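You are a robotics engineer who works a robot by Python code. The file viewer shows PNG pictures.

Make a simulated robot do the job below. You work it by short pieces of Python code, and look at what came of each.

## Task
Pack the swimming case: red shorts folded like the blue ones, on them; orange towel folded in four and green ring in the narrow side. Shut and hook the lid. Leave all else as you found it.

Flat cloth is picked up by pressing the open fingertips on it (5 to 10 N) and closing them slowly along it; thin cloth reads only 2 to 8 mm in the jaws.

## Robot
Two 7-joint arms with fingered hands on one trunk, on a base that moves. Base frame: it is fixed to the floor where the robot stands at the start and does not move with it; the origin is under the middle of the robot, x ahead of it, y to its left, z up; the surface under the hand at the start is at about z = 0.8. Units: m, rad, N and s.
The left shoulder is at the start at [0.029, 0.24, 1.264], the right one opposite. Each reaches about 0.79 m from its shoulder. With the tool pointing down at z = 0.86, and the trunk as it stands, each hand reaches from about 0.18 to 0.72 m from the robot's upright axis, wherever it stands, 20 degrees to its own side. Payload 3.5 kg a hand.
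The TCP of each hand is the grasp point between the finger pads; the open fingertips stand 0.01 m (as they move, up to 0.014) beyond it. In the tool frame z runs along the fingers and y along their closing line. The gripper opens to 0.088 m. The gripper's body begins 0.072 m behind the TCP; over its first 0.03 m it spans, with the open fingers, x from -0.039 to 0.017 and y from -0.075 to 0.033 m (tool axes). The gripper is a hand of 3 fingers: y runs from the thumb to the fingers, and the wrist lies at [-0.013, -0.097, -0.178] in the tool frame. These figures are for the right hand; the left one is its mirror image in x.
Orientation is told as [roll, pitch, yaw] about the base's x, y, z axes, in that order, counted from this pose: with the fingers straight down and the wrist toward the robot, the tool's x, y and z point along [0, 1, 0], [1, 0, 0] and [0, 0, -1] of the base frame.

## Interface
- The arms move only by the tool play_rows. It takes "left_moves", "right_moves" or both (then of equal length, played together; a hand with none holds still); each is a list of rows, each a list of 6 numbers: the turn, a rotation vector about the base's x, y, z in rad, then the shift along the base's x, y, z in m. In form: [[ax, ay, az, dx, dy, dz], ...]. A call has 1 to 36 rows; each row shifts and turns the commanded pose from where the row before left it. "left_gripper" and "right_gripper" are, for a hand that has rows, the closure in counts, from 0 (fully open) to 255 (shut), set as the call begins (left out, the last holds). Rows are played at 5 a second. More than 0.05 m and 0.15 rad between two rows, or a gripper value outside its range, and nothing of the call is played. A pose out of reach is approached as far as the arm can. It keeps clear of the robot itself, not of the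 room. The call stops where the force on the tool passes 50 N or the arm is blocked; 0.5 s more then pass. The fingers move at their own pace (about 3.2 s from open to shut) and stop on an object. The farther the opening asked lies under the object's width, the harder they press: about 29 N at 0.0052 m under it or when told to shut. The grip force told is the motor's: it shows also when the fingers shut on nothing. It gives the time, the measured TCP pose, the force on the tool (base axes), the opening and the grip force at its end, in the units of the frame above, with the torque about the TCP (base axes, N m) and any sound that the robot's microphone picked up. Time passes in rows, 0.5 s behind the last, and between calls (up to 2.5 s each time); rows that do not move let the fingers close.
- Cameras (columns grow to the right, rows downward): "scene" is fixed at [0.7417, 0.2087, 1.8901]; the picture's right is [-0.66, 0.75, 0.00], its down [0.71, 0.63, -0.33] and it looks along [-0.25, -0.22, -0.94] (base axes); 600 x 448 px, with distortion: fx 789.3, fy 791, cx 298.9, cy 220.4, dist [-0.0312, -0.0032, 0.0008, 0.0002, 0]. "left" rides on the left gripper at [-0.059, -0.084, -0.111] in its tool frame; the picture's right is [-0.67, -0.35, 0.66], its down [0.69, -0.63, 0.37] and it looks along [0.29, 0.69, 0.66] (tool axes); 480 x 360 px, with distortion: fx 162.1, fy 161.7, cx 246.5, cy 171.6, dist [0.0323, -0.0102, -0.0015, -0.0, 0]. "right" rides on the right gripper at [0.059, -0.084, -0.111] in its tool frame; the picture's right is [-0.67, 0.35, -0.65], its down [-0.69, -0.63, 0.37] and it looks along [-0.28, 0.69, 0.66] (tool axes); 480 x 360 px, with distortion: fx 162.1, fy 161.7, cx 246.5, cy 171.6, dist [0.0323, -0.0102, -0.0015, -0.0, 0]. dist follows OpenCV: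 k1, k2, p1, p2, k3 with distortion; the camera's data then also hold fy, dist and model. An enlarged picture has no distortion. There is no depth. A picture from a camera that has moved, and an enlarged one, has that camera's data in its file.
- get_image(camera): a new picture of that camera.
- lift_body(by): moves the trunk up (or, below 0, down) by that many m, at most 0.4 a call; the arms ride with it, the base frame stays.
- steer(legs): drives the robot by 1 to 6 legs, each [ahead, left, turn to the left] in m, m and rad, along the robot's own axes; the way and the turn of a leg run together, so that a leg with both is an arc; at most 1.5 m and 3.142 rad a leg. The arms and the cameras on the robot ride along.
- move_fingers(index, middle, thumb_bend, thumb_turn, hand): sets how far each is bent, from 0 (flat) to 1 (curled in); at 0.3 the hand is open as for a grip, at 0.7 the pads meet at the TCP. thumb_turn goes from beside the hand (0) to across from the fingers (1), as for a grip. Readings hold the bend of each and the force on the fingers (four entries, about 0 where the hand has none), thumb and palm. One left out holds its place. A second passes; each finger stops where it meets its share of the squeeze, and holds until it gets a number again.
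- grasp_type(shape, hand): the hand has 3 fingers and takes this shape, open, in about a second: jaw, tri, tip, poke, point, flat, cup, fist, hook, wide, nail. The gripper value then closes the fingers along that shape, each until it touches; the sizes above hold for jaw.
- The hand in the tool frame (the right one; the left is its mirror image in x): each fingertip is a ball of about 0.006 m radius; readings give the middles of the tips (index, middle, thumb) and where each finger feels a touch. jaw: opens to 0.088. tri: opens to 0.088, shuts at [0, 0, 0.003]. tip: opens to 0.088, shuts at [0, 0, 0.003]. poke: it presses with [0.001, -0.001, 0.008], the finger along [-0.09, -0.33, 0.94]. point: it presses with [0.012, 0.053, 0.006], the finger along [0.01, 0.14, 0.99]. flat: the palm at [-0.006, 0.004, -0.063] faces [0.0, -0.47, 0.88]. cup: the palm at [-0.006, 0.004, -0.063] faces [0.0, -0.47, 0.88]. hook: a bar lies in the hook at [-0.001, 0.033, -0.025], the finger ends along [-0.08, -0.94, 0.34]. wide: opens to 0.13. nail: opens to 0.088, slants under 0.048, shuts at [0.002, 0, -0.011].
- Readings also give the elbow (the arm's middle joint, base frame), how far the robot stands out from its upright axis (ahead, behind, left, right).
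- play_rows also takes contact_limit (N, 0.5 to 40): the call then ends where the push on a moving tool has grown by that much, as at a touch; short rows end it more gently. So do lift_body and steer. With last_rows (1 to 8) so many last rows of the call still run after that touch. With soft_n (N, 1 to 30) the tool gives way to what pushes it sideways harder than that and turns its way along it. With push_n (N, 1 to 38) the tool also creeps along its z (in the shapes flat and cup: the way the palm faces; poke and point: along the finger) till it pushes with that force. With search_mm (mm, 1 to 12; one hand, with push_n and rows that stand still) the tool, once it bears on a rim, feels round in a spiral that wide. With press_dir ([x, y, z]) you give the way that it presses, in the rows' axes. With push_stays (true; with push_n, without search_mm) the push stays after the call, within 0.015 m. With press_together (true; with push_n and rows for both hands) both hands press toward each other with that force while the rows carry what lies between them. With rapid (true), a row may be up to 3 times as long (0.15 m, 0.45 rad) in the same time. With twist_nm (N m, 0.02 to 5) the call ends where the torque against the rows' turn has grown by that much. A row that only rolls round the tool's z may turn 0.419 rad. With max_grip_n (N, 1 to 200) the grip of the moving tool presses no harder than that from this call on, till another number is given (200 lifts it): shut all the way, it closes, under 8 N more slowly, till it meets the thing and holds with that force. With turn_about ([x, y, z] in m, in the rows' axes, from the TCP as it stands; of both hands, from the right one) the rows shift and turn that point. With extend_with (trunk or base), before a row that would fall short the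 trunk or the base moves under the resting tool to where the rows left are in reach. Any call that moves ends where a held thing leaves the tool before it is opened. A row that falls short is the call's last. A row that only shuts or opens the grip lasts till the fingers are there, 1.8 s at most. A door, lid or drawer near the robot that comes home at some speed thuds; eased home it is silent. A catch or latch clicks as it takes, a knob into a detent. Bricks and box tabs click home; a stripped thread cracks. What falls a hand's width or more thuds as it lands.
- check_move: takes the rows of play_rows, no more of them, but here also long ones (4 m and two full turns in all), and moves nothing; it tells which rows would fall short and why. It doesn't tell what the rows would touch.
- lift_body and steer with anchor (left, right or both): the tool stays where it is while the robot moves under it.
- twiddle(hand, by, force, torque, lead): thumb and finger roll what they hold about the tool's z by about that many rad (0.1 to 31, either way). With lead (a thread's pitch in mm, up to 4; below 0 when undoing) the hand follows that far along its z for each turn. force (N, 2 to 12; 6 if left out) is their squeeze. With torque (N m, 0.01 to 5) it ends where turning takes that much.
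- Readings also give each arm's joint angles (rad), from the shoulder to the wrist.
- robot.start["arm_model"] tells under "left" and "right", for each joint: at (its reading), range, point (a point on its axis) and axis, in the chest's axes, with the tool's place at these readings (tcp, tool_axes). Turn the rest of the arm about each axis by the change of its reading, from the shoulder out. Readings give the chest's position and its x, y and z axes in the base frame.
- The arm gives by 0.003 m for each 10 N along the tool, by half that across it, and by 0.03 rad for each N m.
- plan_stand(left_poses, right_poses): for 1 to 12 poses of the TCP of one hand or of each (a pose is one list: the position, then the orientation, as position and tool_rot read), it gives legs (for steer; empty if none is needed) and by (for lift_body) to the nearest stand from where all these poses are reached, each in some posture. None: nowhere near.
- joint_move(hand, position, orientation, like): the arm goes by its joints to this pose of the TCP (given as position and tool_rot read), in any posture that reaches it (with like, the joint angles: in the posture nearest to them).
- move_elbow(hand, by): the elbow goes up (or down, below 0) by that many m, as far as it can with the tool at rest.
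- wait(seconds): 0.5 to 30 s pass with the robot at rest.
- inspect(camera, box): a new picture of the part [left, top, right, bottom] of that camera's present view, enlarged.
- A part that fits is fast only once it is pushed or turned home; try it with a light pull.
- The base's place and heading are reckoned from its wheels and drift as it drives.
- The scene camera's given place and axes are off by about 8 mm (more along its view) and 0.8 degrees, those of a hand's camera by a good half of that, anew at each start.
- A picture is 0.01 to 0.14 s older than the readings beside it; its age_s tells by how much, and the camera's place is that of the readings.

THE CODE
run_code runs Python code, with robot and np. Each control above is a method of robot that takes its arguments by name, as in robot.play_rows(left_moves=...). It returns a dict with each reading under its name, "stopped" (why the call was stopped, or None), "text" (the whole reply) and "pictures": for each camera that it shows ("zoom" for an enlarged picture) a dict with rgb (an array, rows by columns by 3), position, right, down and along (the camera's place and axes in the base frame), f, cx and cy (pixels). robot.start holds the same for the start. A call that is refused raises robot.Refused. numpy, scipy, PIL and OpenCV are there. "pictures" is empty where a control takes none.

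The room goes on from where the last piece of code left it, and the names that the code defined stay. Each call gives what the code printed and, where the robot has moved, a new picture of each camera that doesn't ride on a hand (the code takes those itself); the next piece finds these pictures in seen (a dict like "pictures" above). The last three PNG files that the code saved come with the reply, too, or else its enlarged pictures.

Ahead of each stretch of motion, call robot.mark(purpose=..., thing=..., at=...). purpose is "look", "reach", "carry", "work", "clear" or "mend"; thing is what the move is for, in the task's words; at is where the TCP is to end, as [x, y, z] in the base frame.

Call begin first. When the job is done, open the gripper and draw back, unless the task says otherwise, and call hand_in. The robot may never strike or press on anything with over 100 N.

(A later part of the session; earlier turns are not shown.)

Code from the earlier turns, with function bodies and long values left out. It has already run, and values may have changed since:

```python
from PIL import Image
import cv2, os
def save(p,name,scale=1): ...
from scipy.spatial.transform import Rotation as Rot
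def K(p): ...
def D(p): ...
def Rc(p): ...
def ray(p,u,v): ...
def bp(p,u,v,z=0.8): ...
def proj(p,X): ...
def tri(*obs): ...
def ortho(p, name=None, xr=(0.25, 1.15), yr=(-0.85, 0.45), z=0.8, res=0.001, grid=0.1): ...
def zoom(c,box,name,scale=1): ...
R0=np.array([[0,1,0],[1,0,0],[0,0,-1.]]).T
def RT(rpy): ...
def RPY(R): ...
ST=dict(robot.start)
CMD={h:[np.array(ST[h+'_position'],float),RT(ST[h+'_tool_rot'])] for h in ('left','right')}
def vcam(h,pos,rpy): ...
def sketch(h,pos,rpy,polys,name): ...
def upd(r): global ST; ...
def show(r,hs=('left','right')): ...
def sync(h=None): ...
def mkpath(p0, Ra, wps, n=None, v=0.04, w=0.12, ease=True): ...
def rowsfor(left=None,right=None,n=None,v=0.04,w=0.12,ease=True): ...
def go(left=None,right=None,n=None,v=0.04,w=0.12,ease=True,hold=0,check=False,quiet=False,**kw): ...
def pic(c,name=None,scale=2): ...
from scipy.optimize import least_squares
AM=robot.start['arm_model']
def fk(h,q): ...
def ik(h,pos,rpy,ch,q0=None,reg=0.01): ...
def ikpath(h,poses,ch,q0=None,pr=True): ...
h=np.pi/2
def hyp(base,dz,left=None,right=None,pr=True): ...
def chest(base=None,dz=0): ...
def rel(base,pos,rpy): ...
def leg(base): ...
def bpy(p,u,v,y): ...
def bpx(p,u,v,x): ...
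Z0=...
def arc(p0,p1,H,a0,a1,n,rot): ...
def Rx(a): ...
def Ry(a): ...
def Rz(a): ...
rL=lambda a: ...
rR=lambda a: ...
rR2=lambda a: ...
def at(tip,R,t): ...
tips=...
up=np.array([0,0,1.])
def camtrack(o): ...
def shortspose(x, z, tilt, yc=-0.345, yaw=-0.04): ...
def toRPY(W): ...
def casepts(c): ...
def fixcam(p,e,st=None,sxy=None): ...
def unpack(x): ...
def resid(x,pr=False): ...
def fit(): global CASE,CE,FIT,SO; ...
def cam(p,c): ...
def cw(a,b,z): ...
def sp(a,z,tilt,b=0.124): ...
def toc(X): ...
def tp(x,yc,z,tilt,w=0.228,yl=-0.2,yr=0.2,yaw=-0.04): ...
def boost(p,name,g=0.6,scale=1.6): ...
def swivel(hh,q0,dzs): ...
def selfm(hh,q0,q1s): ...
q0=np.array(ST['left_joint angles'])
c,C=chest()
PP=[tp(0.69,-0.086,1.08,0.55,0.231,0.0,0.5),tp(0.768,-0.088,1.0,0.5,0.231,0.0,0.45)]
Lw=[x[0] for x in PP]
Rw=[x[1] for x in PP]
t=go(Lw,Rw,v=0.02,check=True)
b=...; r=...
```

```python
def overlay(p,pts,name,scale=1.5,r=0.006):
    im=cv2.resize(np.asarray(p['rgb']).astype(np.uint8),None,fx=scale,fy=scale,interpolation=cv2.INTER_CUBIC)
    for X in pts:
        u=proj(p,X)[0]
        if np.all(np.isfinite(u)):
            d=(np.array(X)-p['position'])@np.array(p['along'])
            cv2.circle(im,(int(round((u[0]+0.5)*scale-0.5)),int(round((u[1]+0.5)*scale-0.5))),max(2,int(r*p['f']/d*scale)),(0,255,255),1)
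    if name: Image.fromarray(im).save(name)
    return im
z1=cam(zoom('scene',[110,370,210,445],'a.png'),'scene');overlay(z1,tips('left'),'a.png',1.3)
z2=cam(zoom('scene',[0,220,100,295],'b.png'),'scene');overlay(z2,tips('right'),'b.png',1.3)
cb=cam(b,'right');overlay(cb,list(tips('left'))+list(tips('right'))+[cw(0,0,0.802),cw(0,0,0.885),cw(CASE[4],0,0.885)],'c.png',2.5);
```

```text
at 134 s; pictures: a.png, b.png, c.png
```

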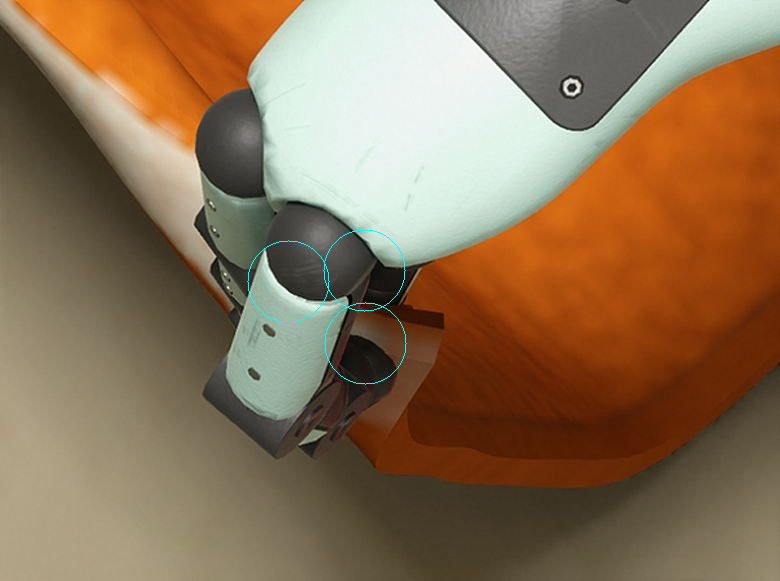

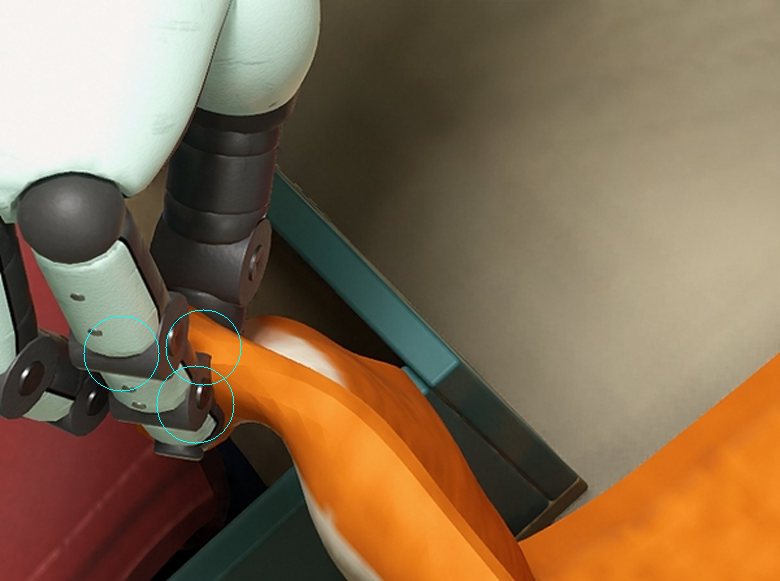

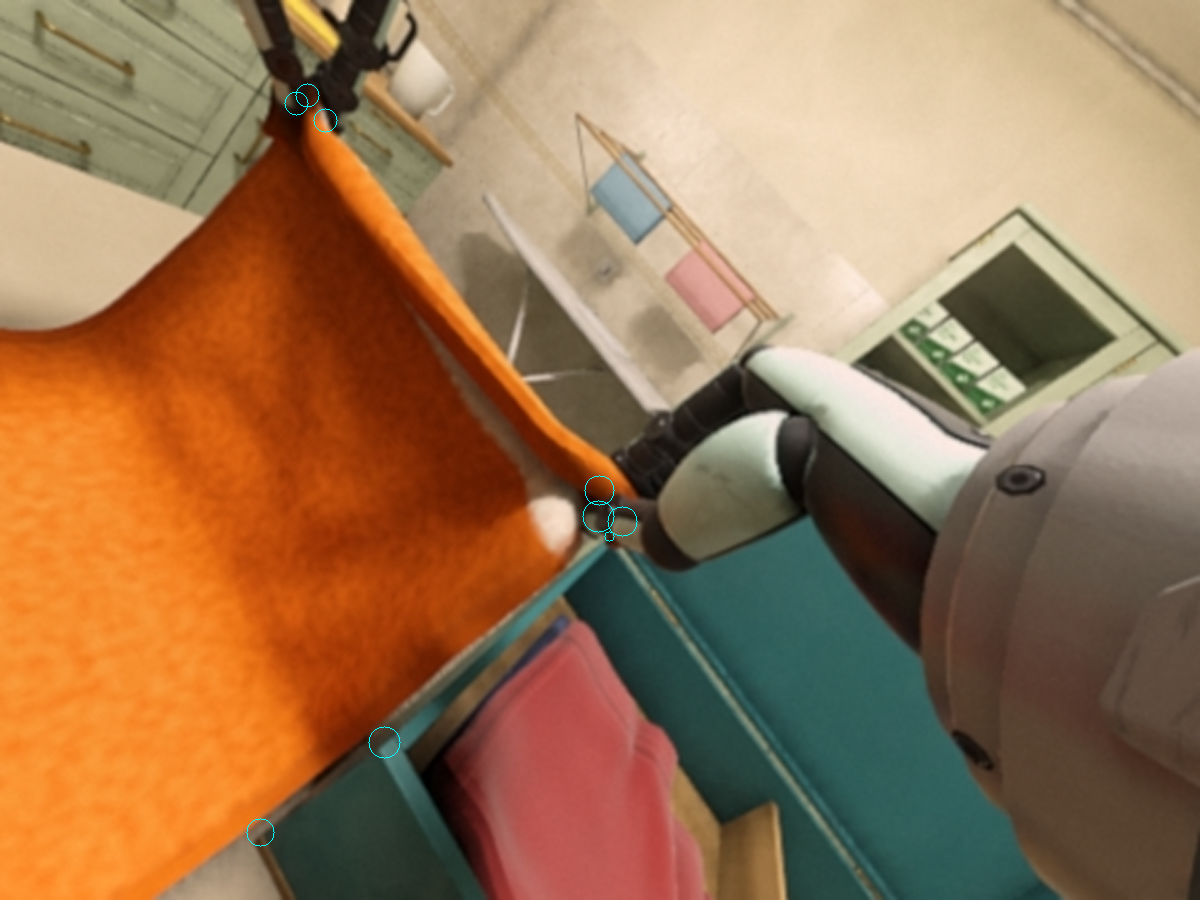

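```python
PP=[tp(0.725,-0.082,0.968,0.38,0.23,0.02,0.45,-0.08),tp(0.665,-0.073,0.912,0.18,0.229,0.05,0.43,-0.13),tp(0.622,-0.068,0.862,0.02,0.229,0.07,0.42,-0.16),tp(0.61,-0.067,0.843,-0.05,0.229,0.07,0.42,-0.165)]
Lw=[x[0] for x in PP];Rw=[x[1] for x in PP]
t=go(Lw,Rw,v=0.018,check=True)
if 'every row' in t:
    r=go(Lw,Rw,v=0.018);print(r['left_elbow'],r['right_elbow'])
    a=pic('left','a.png');b=pic('right','b.png');S6=pic('scene')
    ortho(cam(S6,'scene'),'c.png',xr=(0.45,0.9),yr=(-0.35,0.2),z=0.81,res=0.0006,grid=0.05)
```

```text
every row is in reach
left fingertips at the last pose, as now bent (base frame): [[0.63, 0.038, 0.839], [0.631, 0.053, 0.84], [0.621, 0.045, 0.841]]
right fingertips at the last pose, as now bent (base frame): [[0.588, -0.178, 0.841], [0.587, -0.192, 0.842], [0.578, -0.184, 0.843]]
t 137.2 stopped None
left pos [0.6284, 0.0453, 0.8435] rot [0.0, 0.051, -0.092] F [-0.4, -0.6, 1.0] w 0.0 g 28.9 ff [0.0, 0.0, 0.1, 0.0, 0.1, 0.1]
right pos [0.5901, -0.1804, 0.8431] rot [0.0, 0.047, 0.253] F [-0.5, 0.7, 0.7] w 0.0 g 28.8 ff [0.0, 0.0, 0.0, 0.0, 0.1, 0.1]
left joints allow a turn about the tool's z of [0.349, -0.873]
right joints allow a turn about the tool's z of [0.873, -2.094]
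[0.393, 0.121, 1.27] [0.489, -0.503, 1.035]
at 137 s; pictures: scene, a.png, b.png, c.png
```

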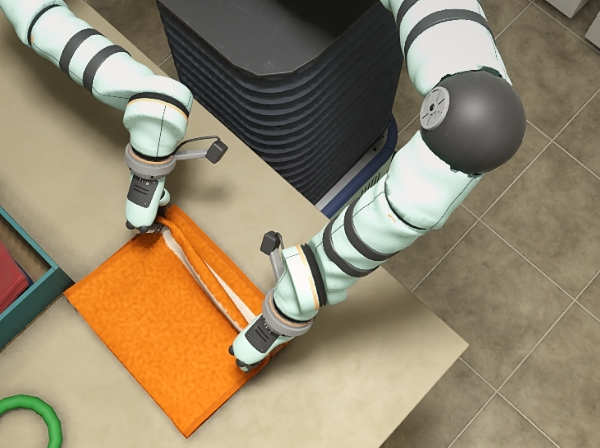

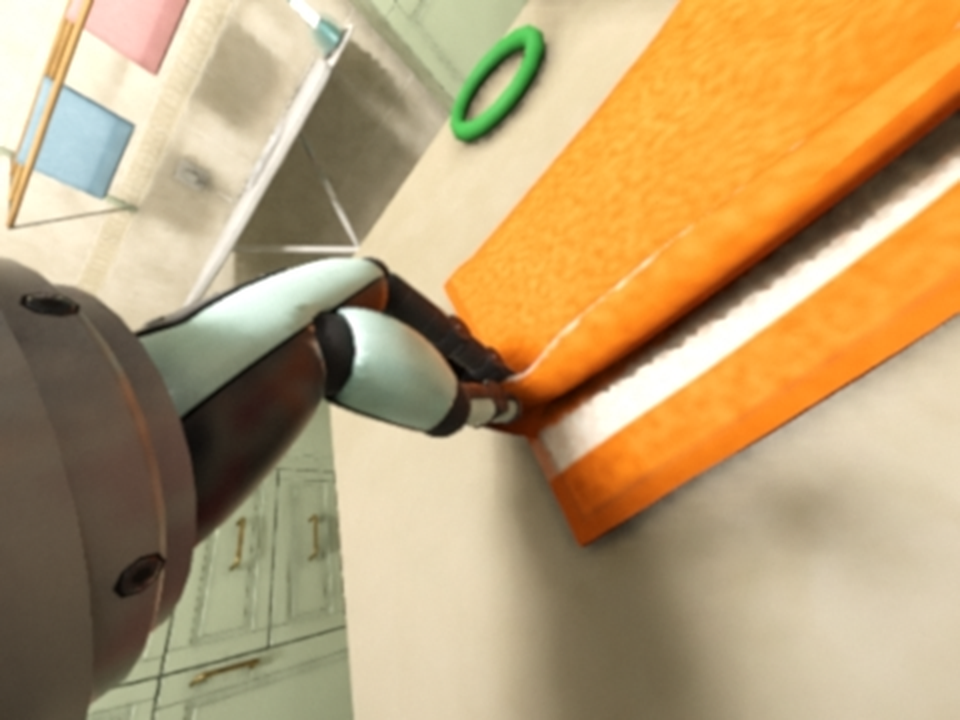

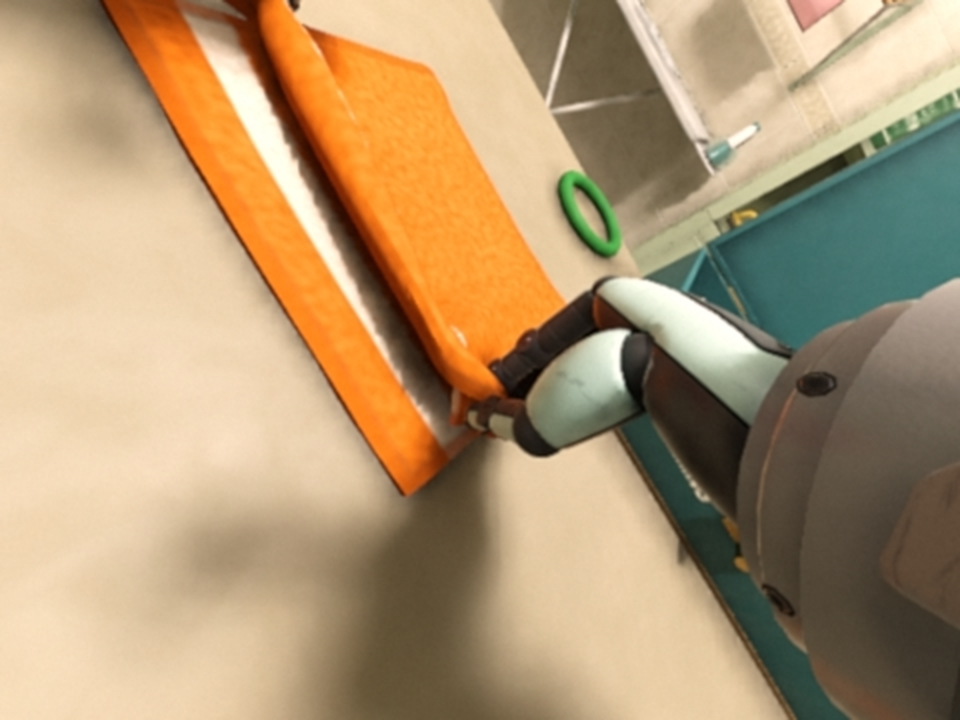

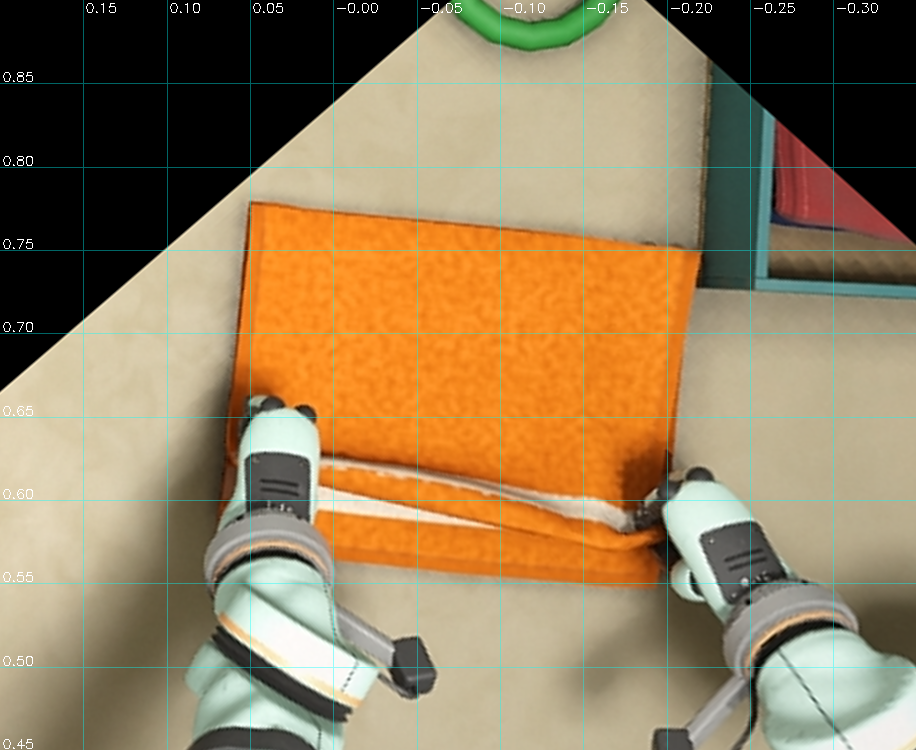

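```python
PP=[tp(0.606,-0.067,0.834,-0.4,0.227,0.07,0.42,-0.165)]
Lw=[x[0] for x in PP];Rw=[x[1] for x in PP]
t=go(Lw,Rw,w=0.08,check=True)
if 'every row' in t:
    r=go(Lw,Rw,w=0.08)
    robot.mark(purpose='clear',thing='orange towel',at=[0.66,0.06,0.9])
    r=upd(robot.play_rows(left_moves=Z0*5,right_moves=Z0*5,left_gripper=130,right_gripper=130))
    a=pic('left','a.png');b=pic('right','b.png');S6=pic('scene')
    ortho(cam(S6,'scene'),'c.png',xr=(0.45,0.9),yr=(-0.35,0.2),z=0.81,res=0.0006,grid=0.05)
```

```text
left hand would fall short: row 3 (row 3: joint 2 at its end (1 is at the shoulder); short by 0.001 m and 0.052 rad; another posture of the arm reaches the last pose; with extend_with the robot looks for a place from which the rows are in reach)
left fingertips at the last pose, as now bent (base frame): [[0.625, 0.037, 0.829], [0.625, 0.052, 0.831], [0.615, 0.044, 0.835]]
right fingertips at the last pose, as now bent (base frame): [[0.583, -0.177, 0.832], [0.583, -0.191, 0.835], [0.575, -0.183, 0.838]]
at 137 s; pictures: scene
```

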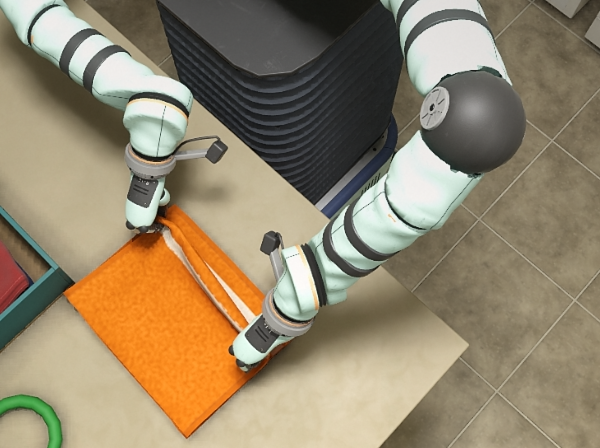

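```python
Lw=[tp(0.606,-0.067,0.834,-0.27,0.227,0.07,0.42,-0.165)[0]];Rw=[tp(0.606,-0.067,0.834,-0.35,0.227,0.07,0.42,-0.165)[1]]
t=go(Lw,Rw,w=0.08,check=True)
if 'every row' in t:
    r=go(Lw,Rw,w=0.08)
    robot.mark(purpose='clear',thing='orange towel',at=[0.66,0.06,0.9])
    r=upd(robot.play_rows(left_moves=Z0*5,right_moves=Z0*5,left_gripper=130,right_gripper=130))
    a=pic('left','a.png');b=pic('right','b.png');S6=pic('scene')
    ortho(cam(S6,'scene'),'c.png',xr=(0.45,0.9),yr=(-0.35,0.2),z=0.81,res=0.0006,grid=0.05)
```

```text
every row is in reach
left fingertips at the last pose, as now bent (base frame): [[0.625, 0.037, 0.83], [0.625, 0.052, 0.831], [0.615, 0.044, 0.834]]
right fingertips at the last pose, as now bent (base frame): [[0.583, -0.177, 0.832], [0.583, -0.191, 0.835], [0.575, -0.183, 0.837]]
t 139.2 stopped None
left pos [0.6242, 0.0432, 0.8339] rot [-0.005, 0.267, -0.098] F [0.3, 3.9, 1.8] w 0.0 g 28.7 ff [0.0, 0.1, 0.0, 0.0, 0.1, 0.0]
right pos [0.5872, -0.181, 0.8338] rot [-0.003, 0.349, 0.257] F [-0.3, 1.5, 0.7] w 0.0 g 29.8 ff [0.0, 0.0, 0.0, 0.0, 0.1, 0.0]
left joints allow a turn about the tool's z of [0.0, 0.0]
right joints allow a turn about the tool's z of [0.698, -1.571]
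at 141 s; pictures: scene, a.png, b.png, c.png
```

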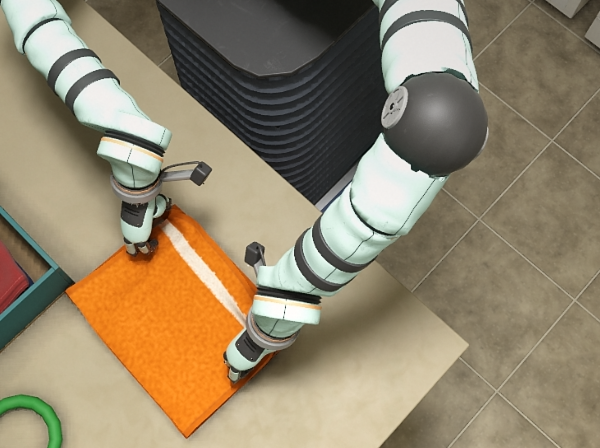

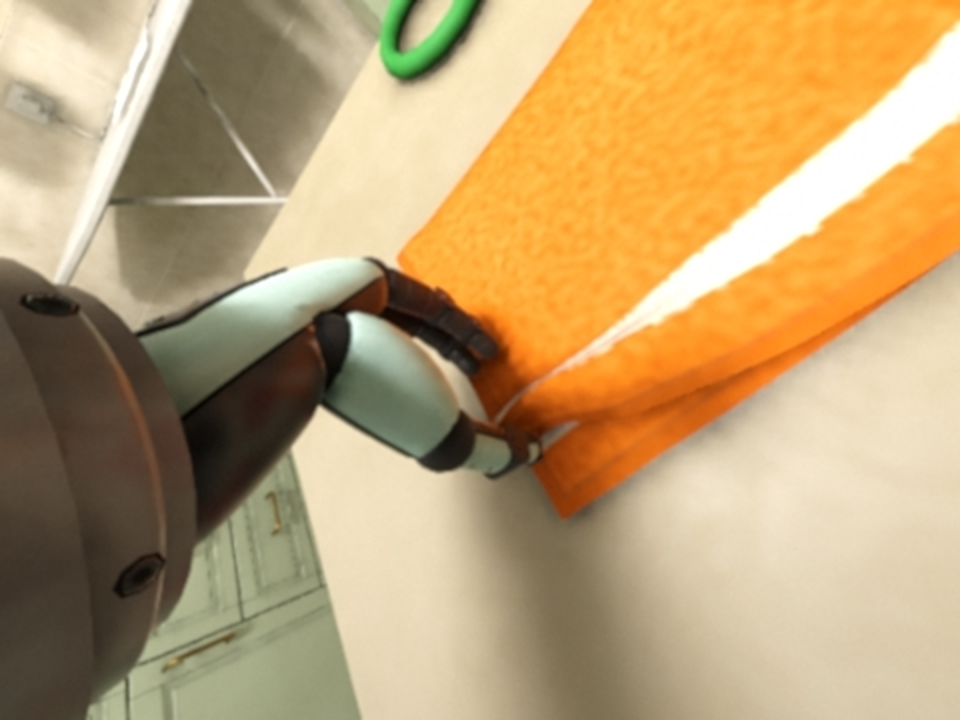

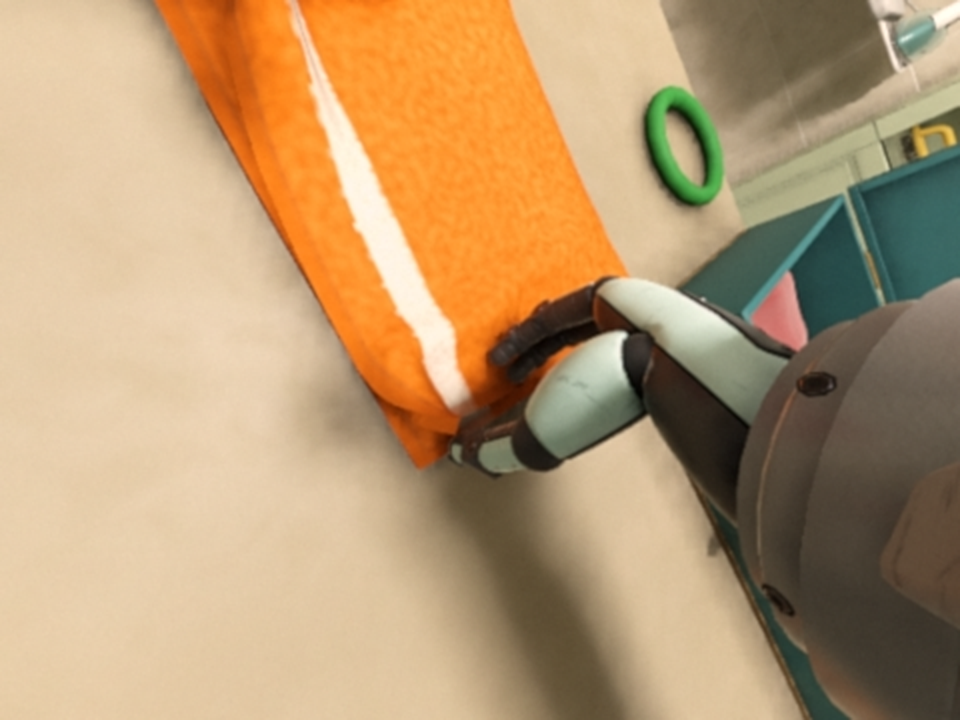

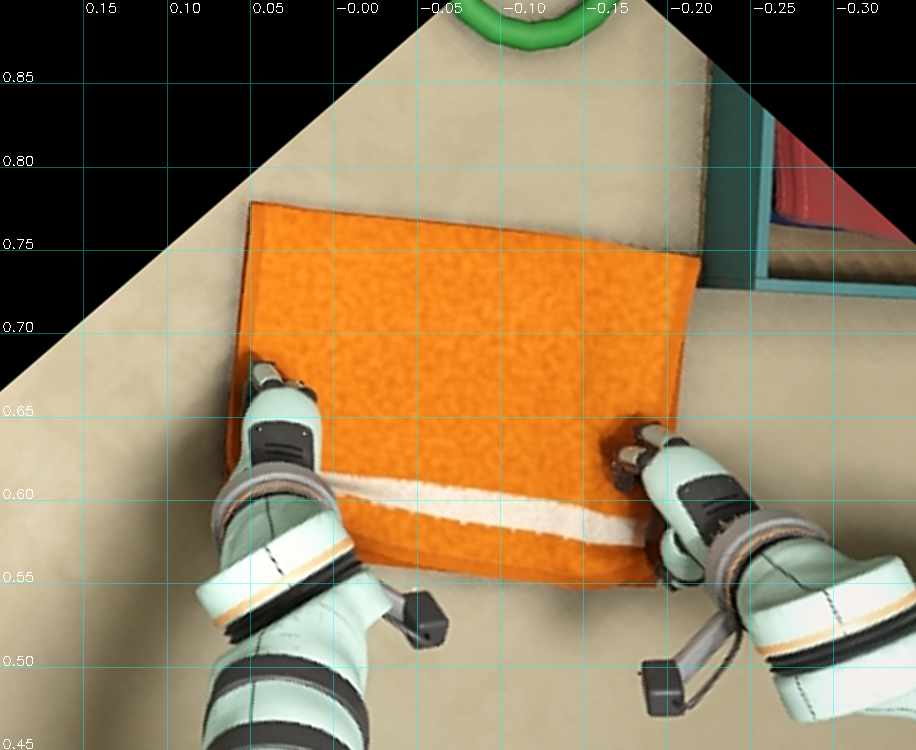

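```python
Lw=[((0.635,0.05,0.93),(0,-0.1,-0.1))];Rw=[((0.59,-0.19,0.88),(0,0.1,0.45)),((0.60,-0.20,0.95),(0,0,0.9))]
t=go(Lw,Rw,v=0.03,check=True)
if 'every row' in t:
    r=go(Lw,Rw,v=0.03,left_gripper=90,right_gripper=90)
    q,e,er,pts=ik('left',(0.70,0.05,0.95),(0,0,-1.1),chest(),[0.7,0.5,0.0,1.4,1.6,-2.1,-0.1]);print(np.round(q,2),e,er,pts[3])
    q0=np.array(ST['left_joint angles']);c,C=chest();print(q0)
    print([np.round(C@fk('left',q0+(q-q0)*s)[0]+c,2).tolist() for s in np.linspace(0,1,9)])
    print([np.round(C@fk('left',q0+(q-q0)*s)[2][3]+c,2).tolist() for s in np.linspace(0,1,9)])
    S6=pic('scene');b=pic('right','b.png')
    Z1=zoom('scene',[130,190,320,380],'a.png',1.6)
```

```text
every row is in reach
left fingertips at the last pose, as now bent (base frame): [[0.662, 0.04, 0.93], [0.663, 0.054, 0.93], [0.606, 0.051, 0.924]]
right fingertips at the last pose, as now bent (base frame): [[0.612, -0.177, 0.947], [0.623, -0.187, 0.947], [0.581, -0.224, 0.947]]
t 143.0 stopped None
left pos [0.6337, 0.047, 0.9298] rot [-0.005, -0.1, -0.096] F [0.9, 1.7, 1.0] w 0.0571 g 0.1 ff [0.0, 0.1, 0.0, 0.0, 0.1, 0.1]
right pos [0.5991, -0.2028, 0.9501] rot [-0.003, 0.0, 0.899] F [-0.7, 0.3, -1.1] w 0.0578 g 0.1 ff [0.0, 0.1, 0.1, 0.0, 0.0, 0.0]
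left joints allow a turn about the tool's z of [0.0, -1.571]
right joints allow a turn about the tool's z of [1.396, -1.92]
[ 0.71  0.82  0.21  1.38  2.07 -2.23 -0.14] 2.52761768381964e-06 1.662053915661773e-05 [0.4126 0.1078 0.9994]
[-0.824  2.087  0.525  2.051  0.963 -0.482  1.372]
[[0.63, 0.05, 0.93], [0.66, 0.13, 0.98], [0.65, 0.19, 1.01], [0.64, 0.23, 1.01], [0.63, 0.24, 0.99], [0.63, 0.23, 0.97], [0.65, 0.18, 0.95], [0.67, 0.12, 0.94], [0.7, 0.05, 0.95]]
[[0.31, 0.18, 1.26], [0.27, 0.2, 1.24], [0.25, 0.21, 1.21], [0.24, 0.22, 1.16], [0.25, 0.22, 1.12], [0.27, 0.21, 1.07], [0.31, 0.18, 1.03], [0.36, 0.15, 1.01], [0.41, 0.11, 1.0]]
at 143 s; pictures: scene, b.png, a.png
```

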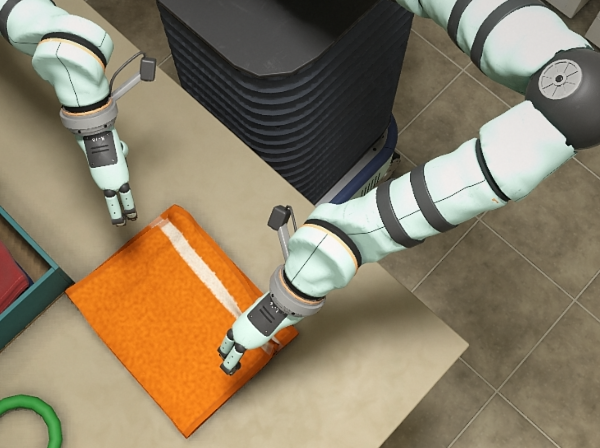

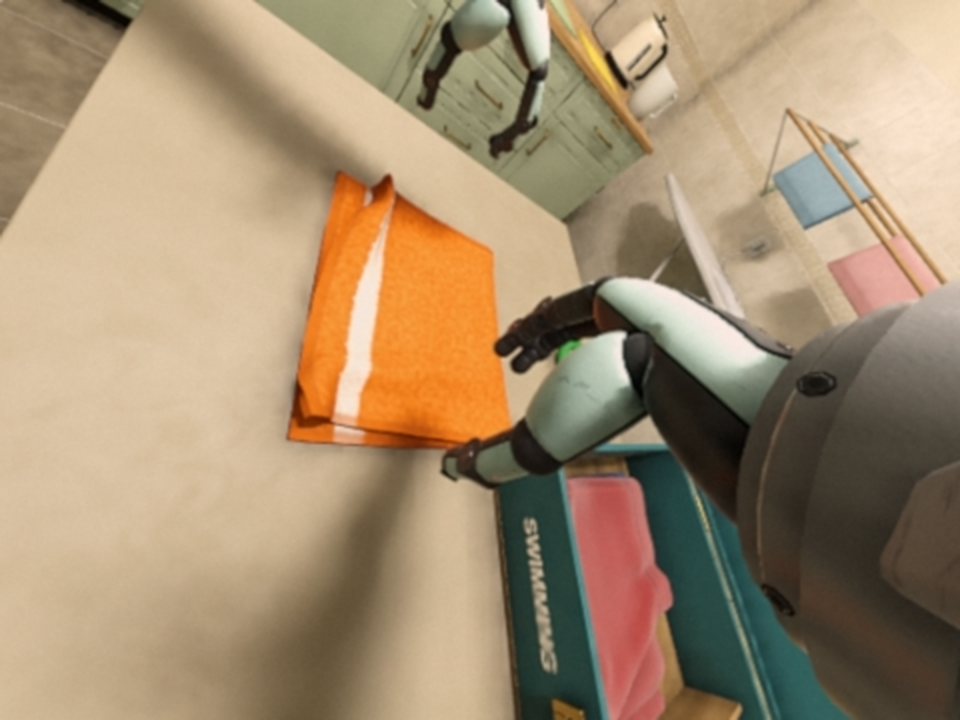

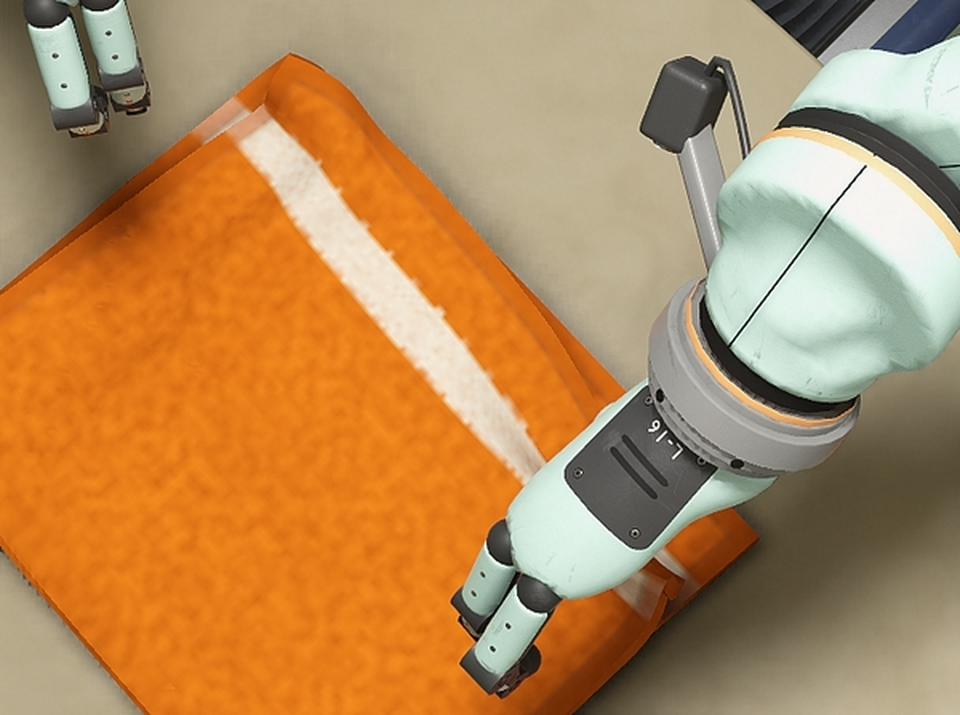

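```python
robot.mark(purpose='reach',thing='orange towel',at=[0.725,-0.078,0.815])
tgt=(0.715,0.0,0.93);ori=(0,0,-1.35)
q,e,er,pts=ik('left',tgt,ori,chest(),[0.7,0.4,0.0,1.4,1.6,-2.1,-0.1]);print(np.round(q,2),e,er,pts[3])
print([np.round(C@fk('left',q0+(q-q0)*s)[0]+c,2).tolist() for s in np.linspace(0,1,9)])
try:
    r=upd(robot.joint_move(hand='left',position=list(tgt),orientation=list(ori),like=[float(x) for x in q]));sync();show(r);print(r['left_elbow'],r['left_joint angles'])
    a=pic('left','a.png');S6=pic('scene')
    ortho(cam(a,'left'),'c.png',xr=(0.5,0.85),yr=(-0.3,0.15),z=0.81,res=0.0005,grid=0.05)
except robot.Refused as ex: print(ex)
```

```text
[ 0.81  0.72  0.13  1.27  2.11 -2.33 -0.27] 2.584164820154669e-06 2.5169624011880975e-05 [0.442  0.0742 0.9973]
[[0.63, 0.05, 0.93], [0.66, 0.14, 0.98], [0.65, 0.21, 1.0], [0.63, 0.25, 1.0], [0.62, 0.25, 0.97], [0.63, 0.22, 0.94], [0.65, 0.16, 0.92], [0.68, 0.09, 0.91], [0.71, 0.0, 0.93]]
t 145.9 stopped None
left pos [0.7149, -0.0007, 0.9296] rot [-0.003, -0.002, -1.351] F [0.9, 2.9, 1.7] w 0.0573 g 0.1 ff [0.1, 0.0, 0.0, 0.0, 0.0, 0.1]
right pos [0.5995, -0.2023, 0.95] rot [-0.003, 0.002, 0.897] F [-0.3, -0.3, 0.3] w 0.0578 g 0.0 ff [0.0, 0.1, 0.0, 0.0, 0.0, 0.1]
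[0.436, 0.084, 1.004] [0.803, 0.764, 0.065, 1.285, 2.131, -2.255, -0.29]
at 146 s; pictures: scene, a.png, c.png
```

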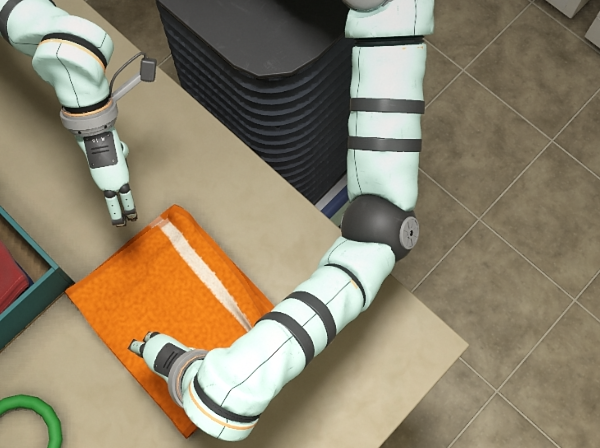

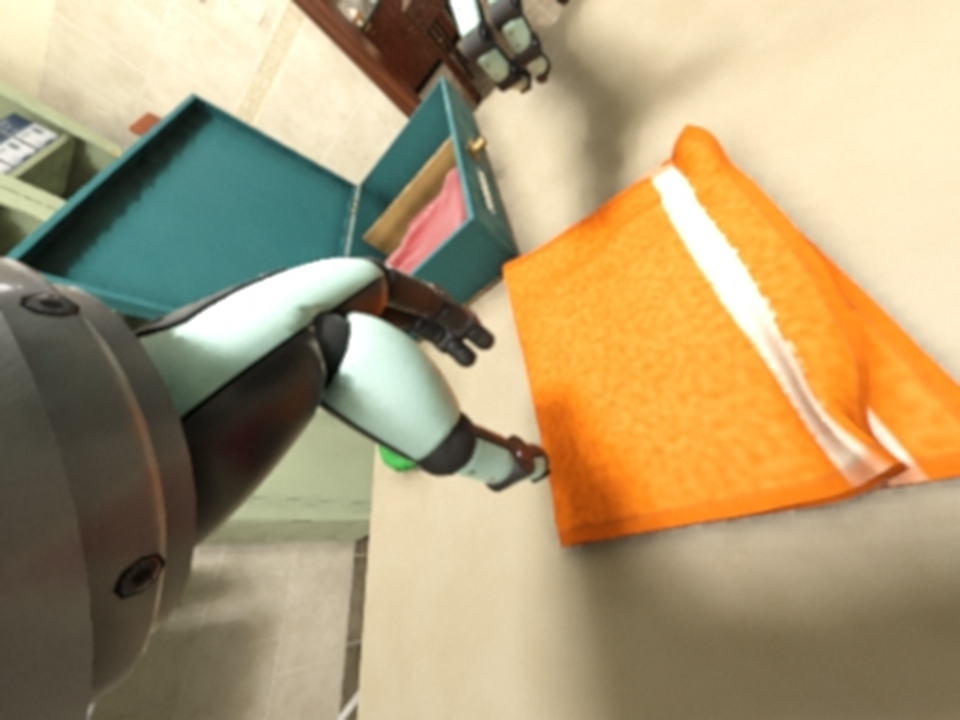

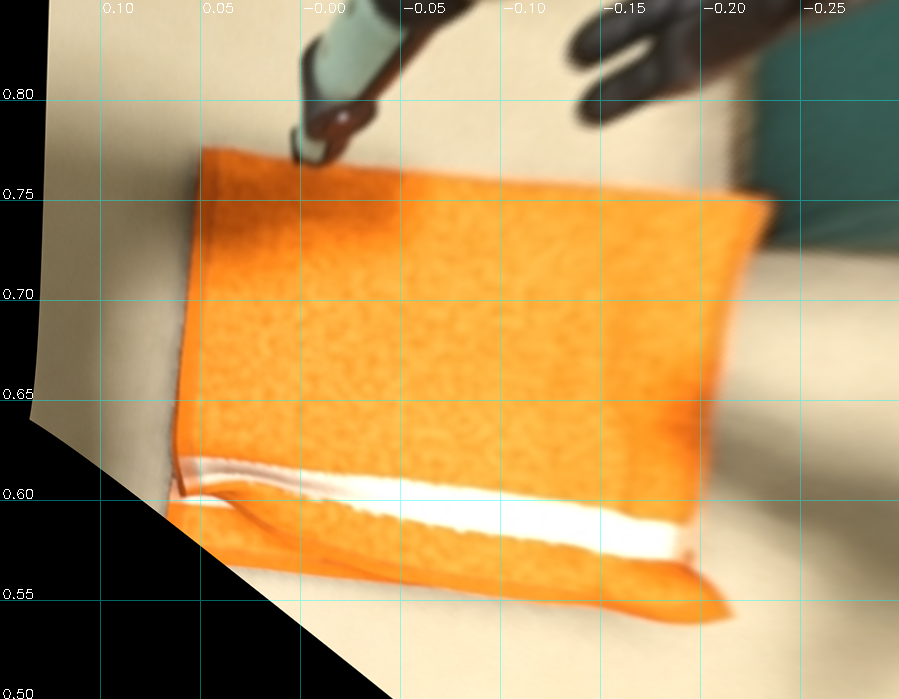

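```python
ty=-0.098
RLt=Rz(ty-h)@Ry(-0.02)@R0;RRt=Rz(ty+h)@Ry(-0.02)@R0
gL=np.array([0.722,-0.079,0.824]);gR=np.array([0.602,-0.0675,0.824])
Lw=[(gL+np.array([0,0.01,0.045]),RLt),(gL,RLt)];Rw=[(gR+np.array([0,-0.02,0.05]),RRt),(gR,RRt)]
t=go(Lw,Rw,v=0.025,check=True)
if 'every row' in t:
    r=go(Lw,Rw,v=0.025);print(r['left_elbow'],r['right_elbow'])
    r=go([(gL-up*0.006,None)],[(gR-up*0.006,None)],n=2,hold=7,push_n=8);print(tips('left'),tips('right'))
    a=pic('left','a.png');b=pic('right','b.png')
```

```text
every row is in reach
left fingertips at the last pose, as now bent (base frame): [[0.714, -0.112, 0.822], [0.728, -0.114, 0.822], [0.726, -0.043, 0.821]]
right fingertips at the last pose, as now bent (base frame): [[0.6, -0.033, 0.822], [0.614, -0.034, 0.822], [0.598, -0.102, 0.82]]
t 148.9 stopped None
left pos [0.7225, -0.0784, 0.8246] rot [0.002, -0.019, -1.67] F [0.4, 2.4, 0.9] w 0.0573 g 0.1 ff [0.1, 0.0, 0.1, 0.0, 0.0, 0.0]
right pos [0.6012, -0.0671, 0.8242] rot [0.007, -0.026, 1.475] F [0.3, 0.8, -0.8] w 0.0578 g 0.0 ff [0.0, 0.1, 0.0, 0.1, 0.1, 0.0]
left joints allow a turn about the tool's z of [0.698, -1.222]
right joints allow a turn about the tool's z of [0.873, 0.0]
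[0.455, 0.014, 0.972] [0.468, -0.418, 1.061]
t 151.0 stopped None
left pos [0.7221, -0.0783, 0.8155] rot [0.003, -0.019, -1.67] F [0.1, 2.5, 5.9] w 0.0568 g 0.0 ff [0.1, 0.0, 0.0, 0.1, 0.1, 0.0]
right pos [0.601, -0.067, 0.8146] rot [0.005, -0.024, 1.475] F [0.0, -0.2, 8.0] w 0.0566 g 0.0 ff [0.1, 0.1, 0.0, 0.0, 0.0, 0.0]
left_mean force [-0.14, 2.14, 5.06]
right_mean force [0.09, 0.02, 7.65]
left joints allow a turn about the tool's z of [0.698, -1.222]
right joints allow a turn about the tool's z of [0.175, 0.0]
[[ 0.7137 -0.1121  0.8127]
 [ 0.7277 -0.1125  0.8129]
 [ 0.7253 -0.0435  0.8117]] [[ 0.5998 -0.0324  0.8124]
 [ 0.6136 -0.0346  0.8112]
 [ 0.598  -0.1009  0.8109]]
at 151 s; pictures: scene, a.png, b.png
```

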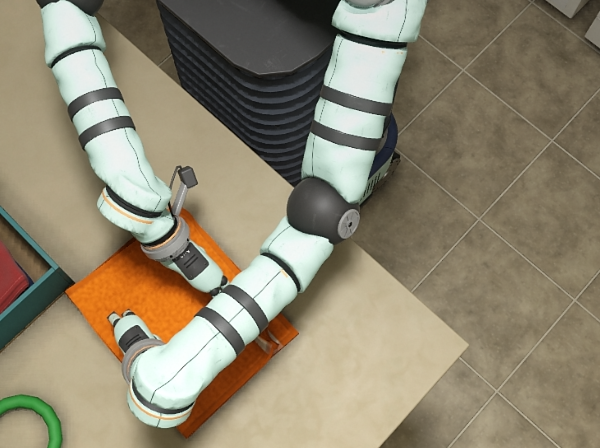

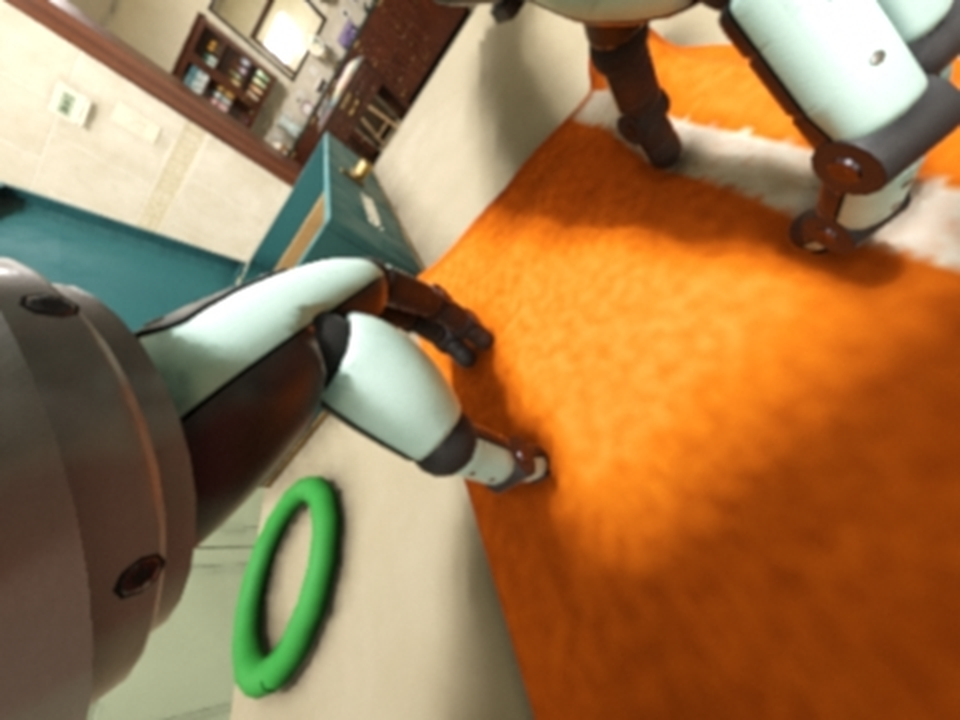

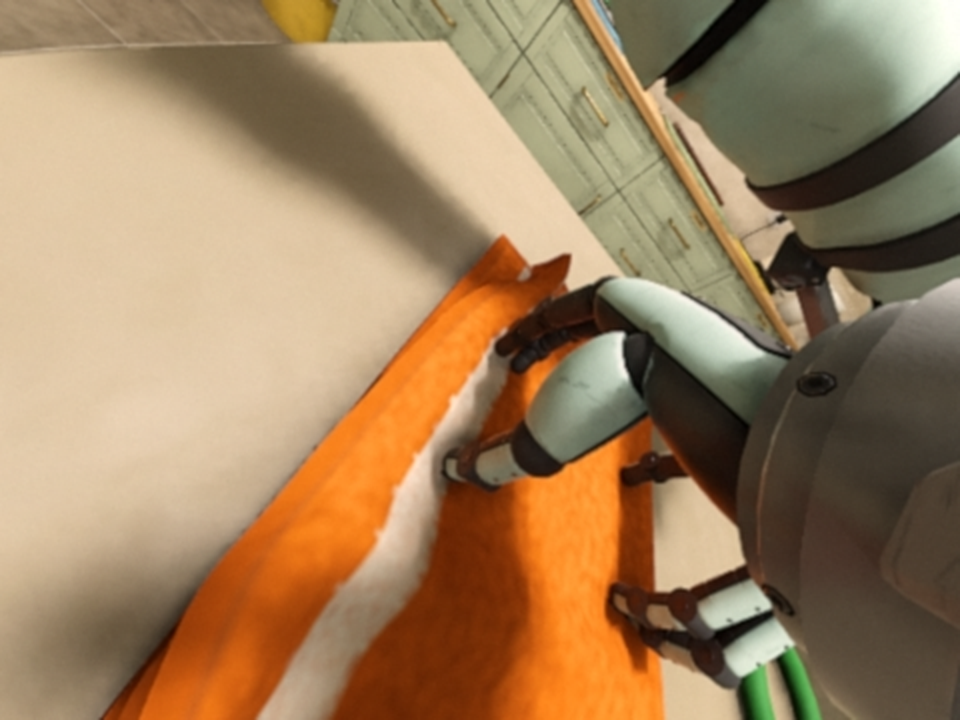

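```python
robot.mark(purpose='work',thing='orange towel',at=[0.68,-0.15,0.84])
r=upd(robot.play_rows(left_moves=Z0*8,right_moves=Z0*8,push_n=8,left_gripper=255,right_gripper=255)); sync(); show(r); print(r['left_fingertips'],r['right_fingertips'])
a=pic('left','a.png');b=pic('right','b.png')
uT=np.array([np.cos(ty),np.sin(ty),0]);vT=np.array([np.sin(ty),-np.cos(ty),0])
pL,pR=CMD['left'][0].copy(),CMD['right'][0].copy()
def tw2(du,dv,z,roll=0,rollR=None):
    o=uT*du+vT*dv;f=lambda p:np.array([p[0],p[1],z])+o
    return (f(pL),Rot.from_rotvec(uT*roll).as_matrix()@RLt),(f(pR),Rot.from_rotvec(uT*(roll if rollR is None else rollR)).as_matrix()@RRt)
for sgn in (1,-1):
    PP=[tw2(0,0,0.88),tw2(-0.03,0,0.95),tw2(-0.04,sgn*0.03,0.925,sgn*0.1),tw2(-0.04,sgn*0.07,0.895,sgn*0.2),tw2(-0.04,sgn*0.125,0.84,sgn*0.3)]
    go([x[0] for x in PP],[x[1] for x in PP],v=0.02,check=True)
```

```text
t 155.6 stopped None
left pos [0.7214, -0.0786, 0.816] rot [0.003, -0.019, -1.669] F [-2.6, 2.9, 8.4] w 0.0 g 28.7 ff [0.0, 0.1, 0.0, 0.0, 0.1, 0.0]
right pos [0.602, -0.067, 0.8152] rot [0.002, -0.024, 1.477] F [1.2, 1.0, 8.5] w 0.0 g 29.2 ff [0.0, 0.0, 0.0, 0.0, 0.0, 0.0]
left_mean force [-3.19, 2.12, 8.4]
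right_mean force [1.65, 1.17, 7.93]
left joints allow a turn about the tool's z of [0.698, -1.222]
right joints allow a turn about the tool's z of [0.175, 0.0]
[[-0.0053, -0.001, 0.003], [0.0103, -0.0002, 0.0033], [0.0005, -0.0163, 0.0021]] [[0.0052, 0.001, 0.0035], [-0.0089, 0.001, 0.003], [0.0003, -0.0143, 0.0025]]
every row is in reach
left fingertips at the last pose, as now bent (base frame): [[0.665, -0.197, 0.834], [0.68, -0.199, 0.834], [0.672, -0.183, 0.839]]
right fingertips at the last pose, as now bent (base frame): [[0.545, -0.185, 0.834], [0.559, -0.187, 0.834], [0.548, -0.2, 0.83]]
right hand would fall short: row 10, 11, 12, 13, 14, 15, 16, 17, 18 (row 10: the arm would meet the robot's body; short by 0.012 m and 0.017 rad; no clear posture reaches the last pose from here; it does with the base 0.141 m ahead and 0.141 to the left; with extend_with the robot looks for a place from which the rows are in reach)
left fingertips at the last pose, as now bent (base frame): [[0.69, 0.05, 0.834], [0.704, 0.048, 0.834], [0.696, 0.064, 0.83]]
right fingertips at the last pose, as now bent (base frame): [[0.569, 0.062, 0.833], [0.583, 0.06, 0.833], [0.572, 0.047, 0.838]]
at 156 s; pictures: scene, a.png, b.png
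```

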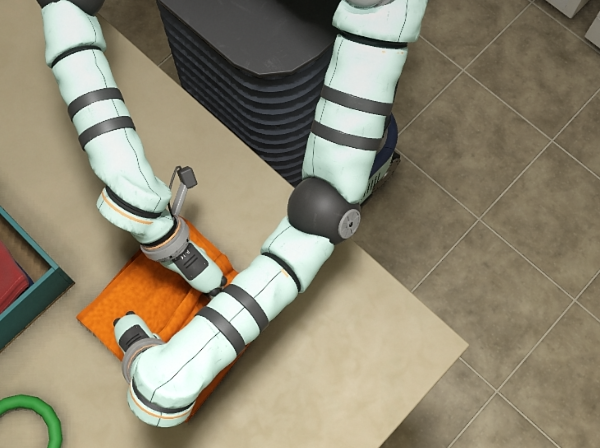

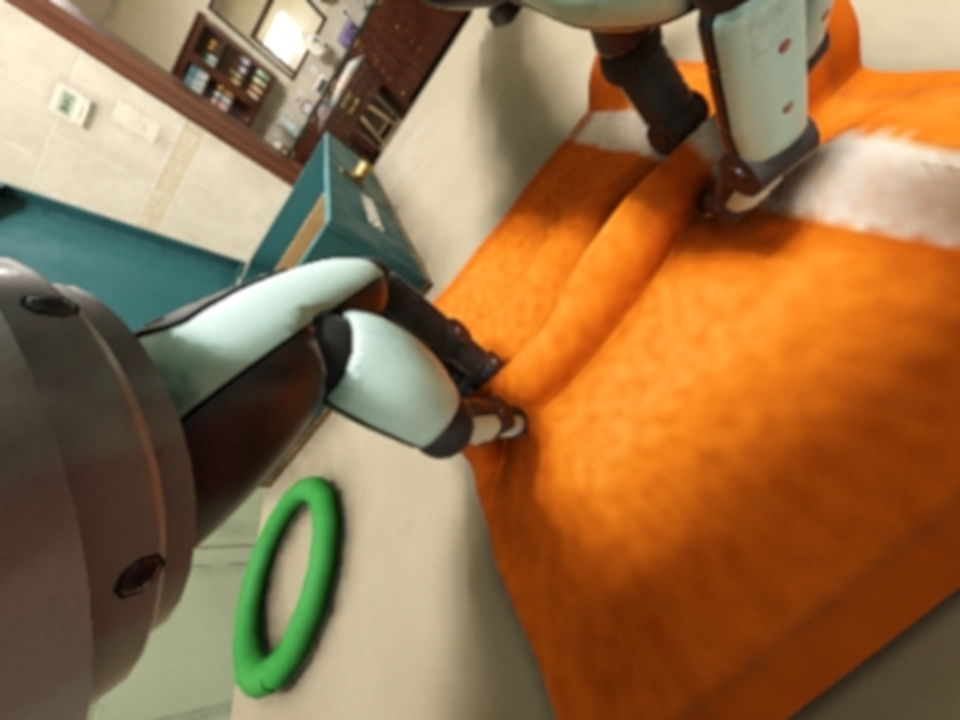

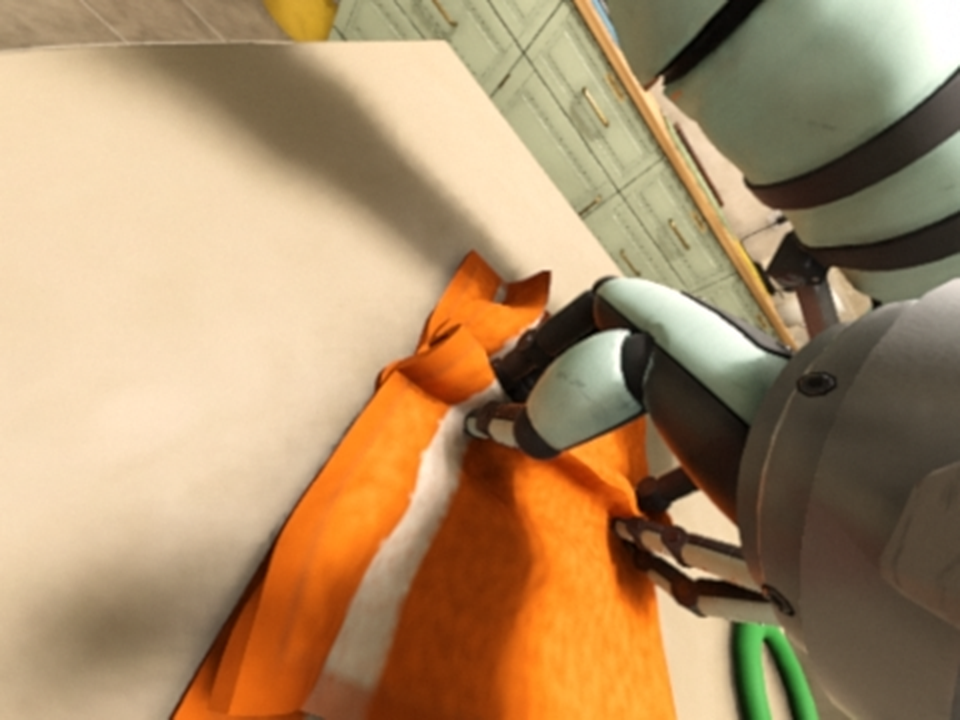

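```python
PP=[tw2(0,0,0.88),tw2(-0.035,0.0,0.95)]
r=go([x[0] for x in PP],[x[1] for x in PP],v=0.018);print(r['left_elbow'],r['right_elbow'])
a=pic('left','a.png');b=pic('right','b.png');Z1=zoom('scene',[80,190,320,420],'c.png',1.6)
```

```text
t 158.1 stopped None
left pos [0.6876, -0.0745, 0.947] rot [0.002, -0.021, -1.669] F [-0.3, 1.5, 1.0] w 0.0 g 28.9 ff [0.1, 0.0, 0.1, 0.0, 0.1, 0.0]
right pos [0.5672, -0.0634, 0.9465] rot [0.005, -0.024, 1.475] F [2.2, 0.2, 0.5] w 0.0 g 28.8 ff [0.1, 0.0, 0.0, 0.1, 0.1, 0.0]
left joints allow a turn about the tool's z of [0.698, -1.222]
right joints allow a turn about the tool's z of [0.349, -0.524]
[0.447, 0.076, 1.012] [0.499, -0.441, 1.18]
at 159 s; pictures: scene, a.png, b.png, c.png
```

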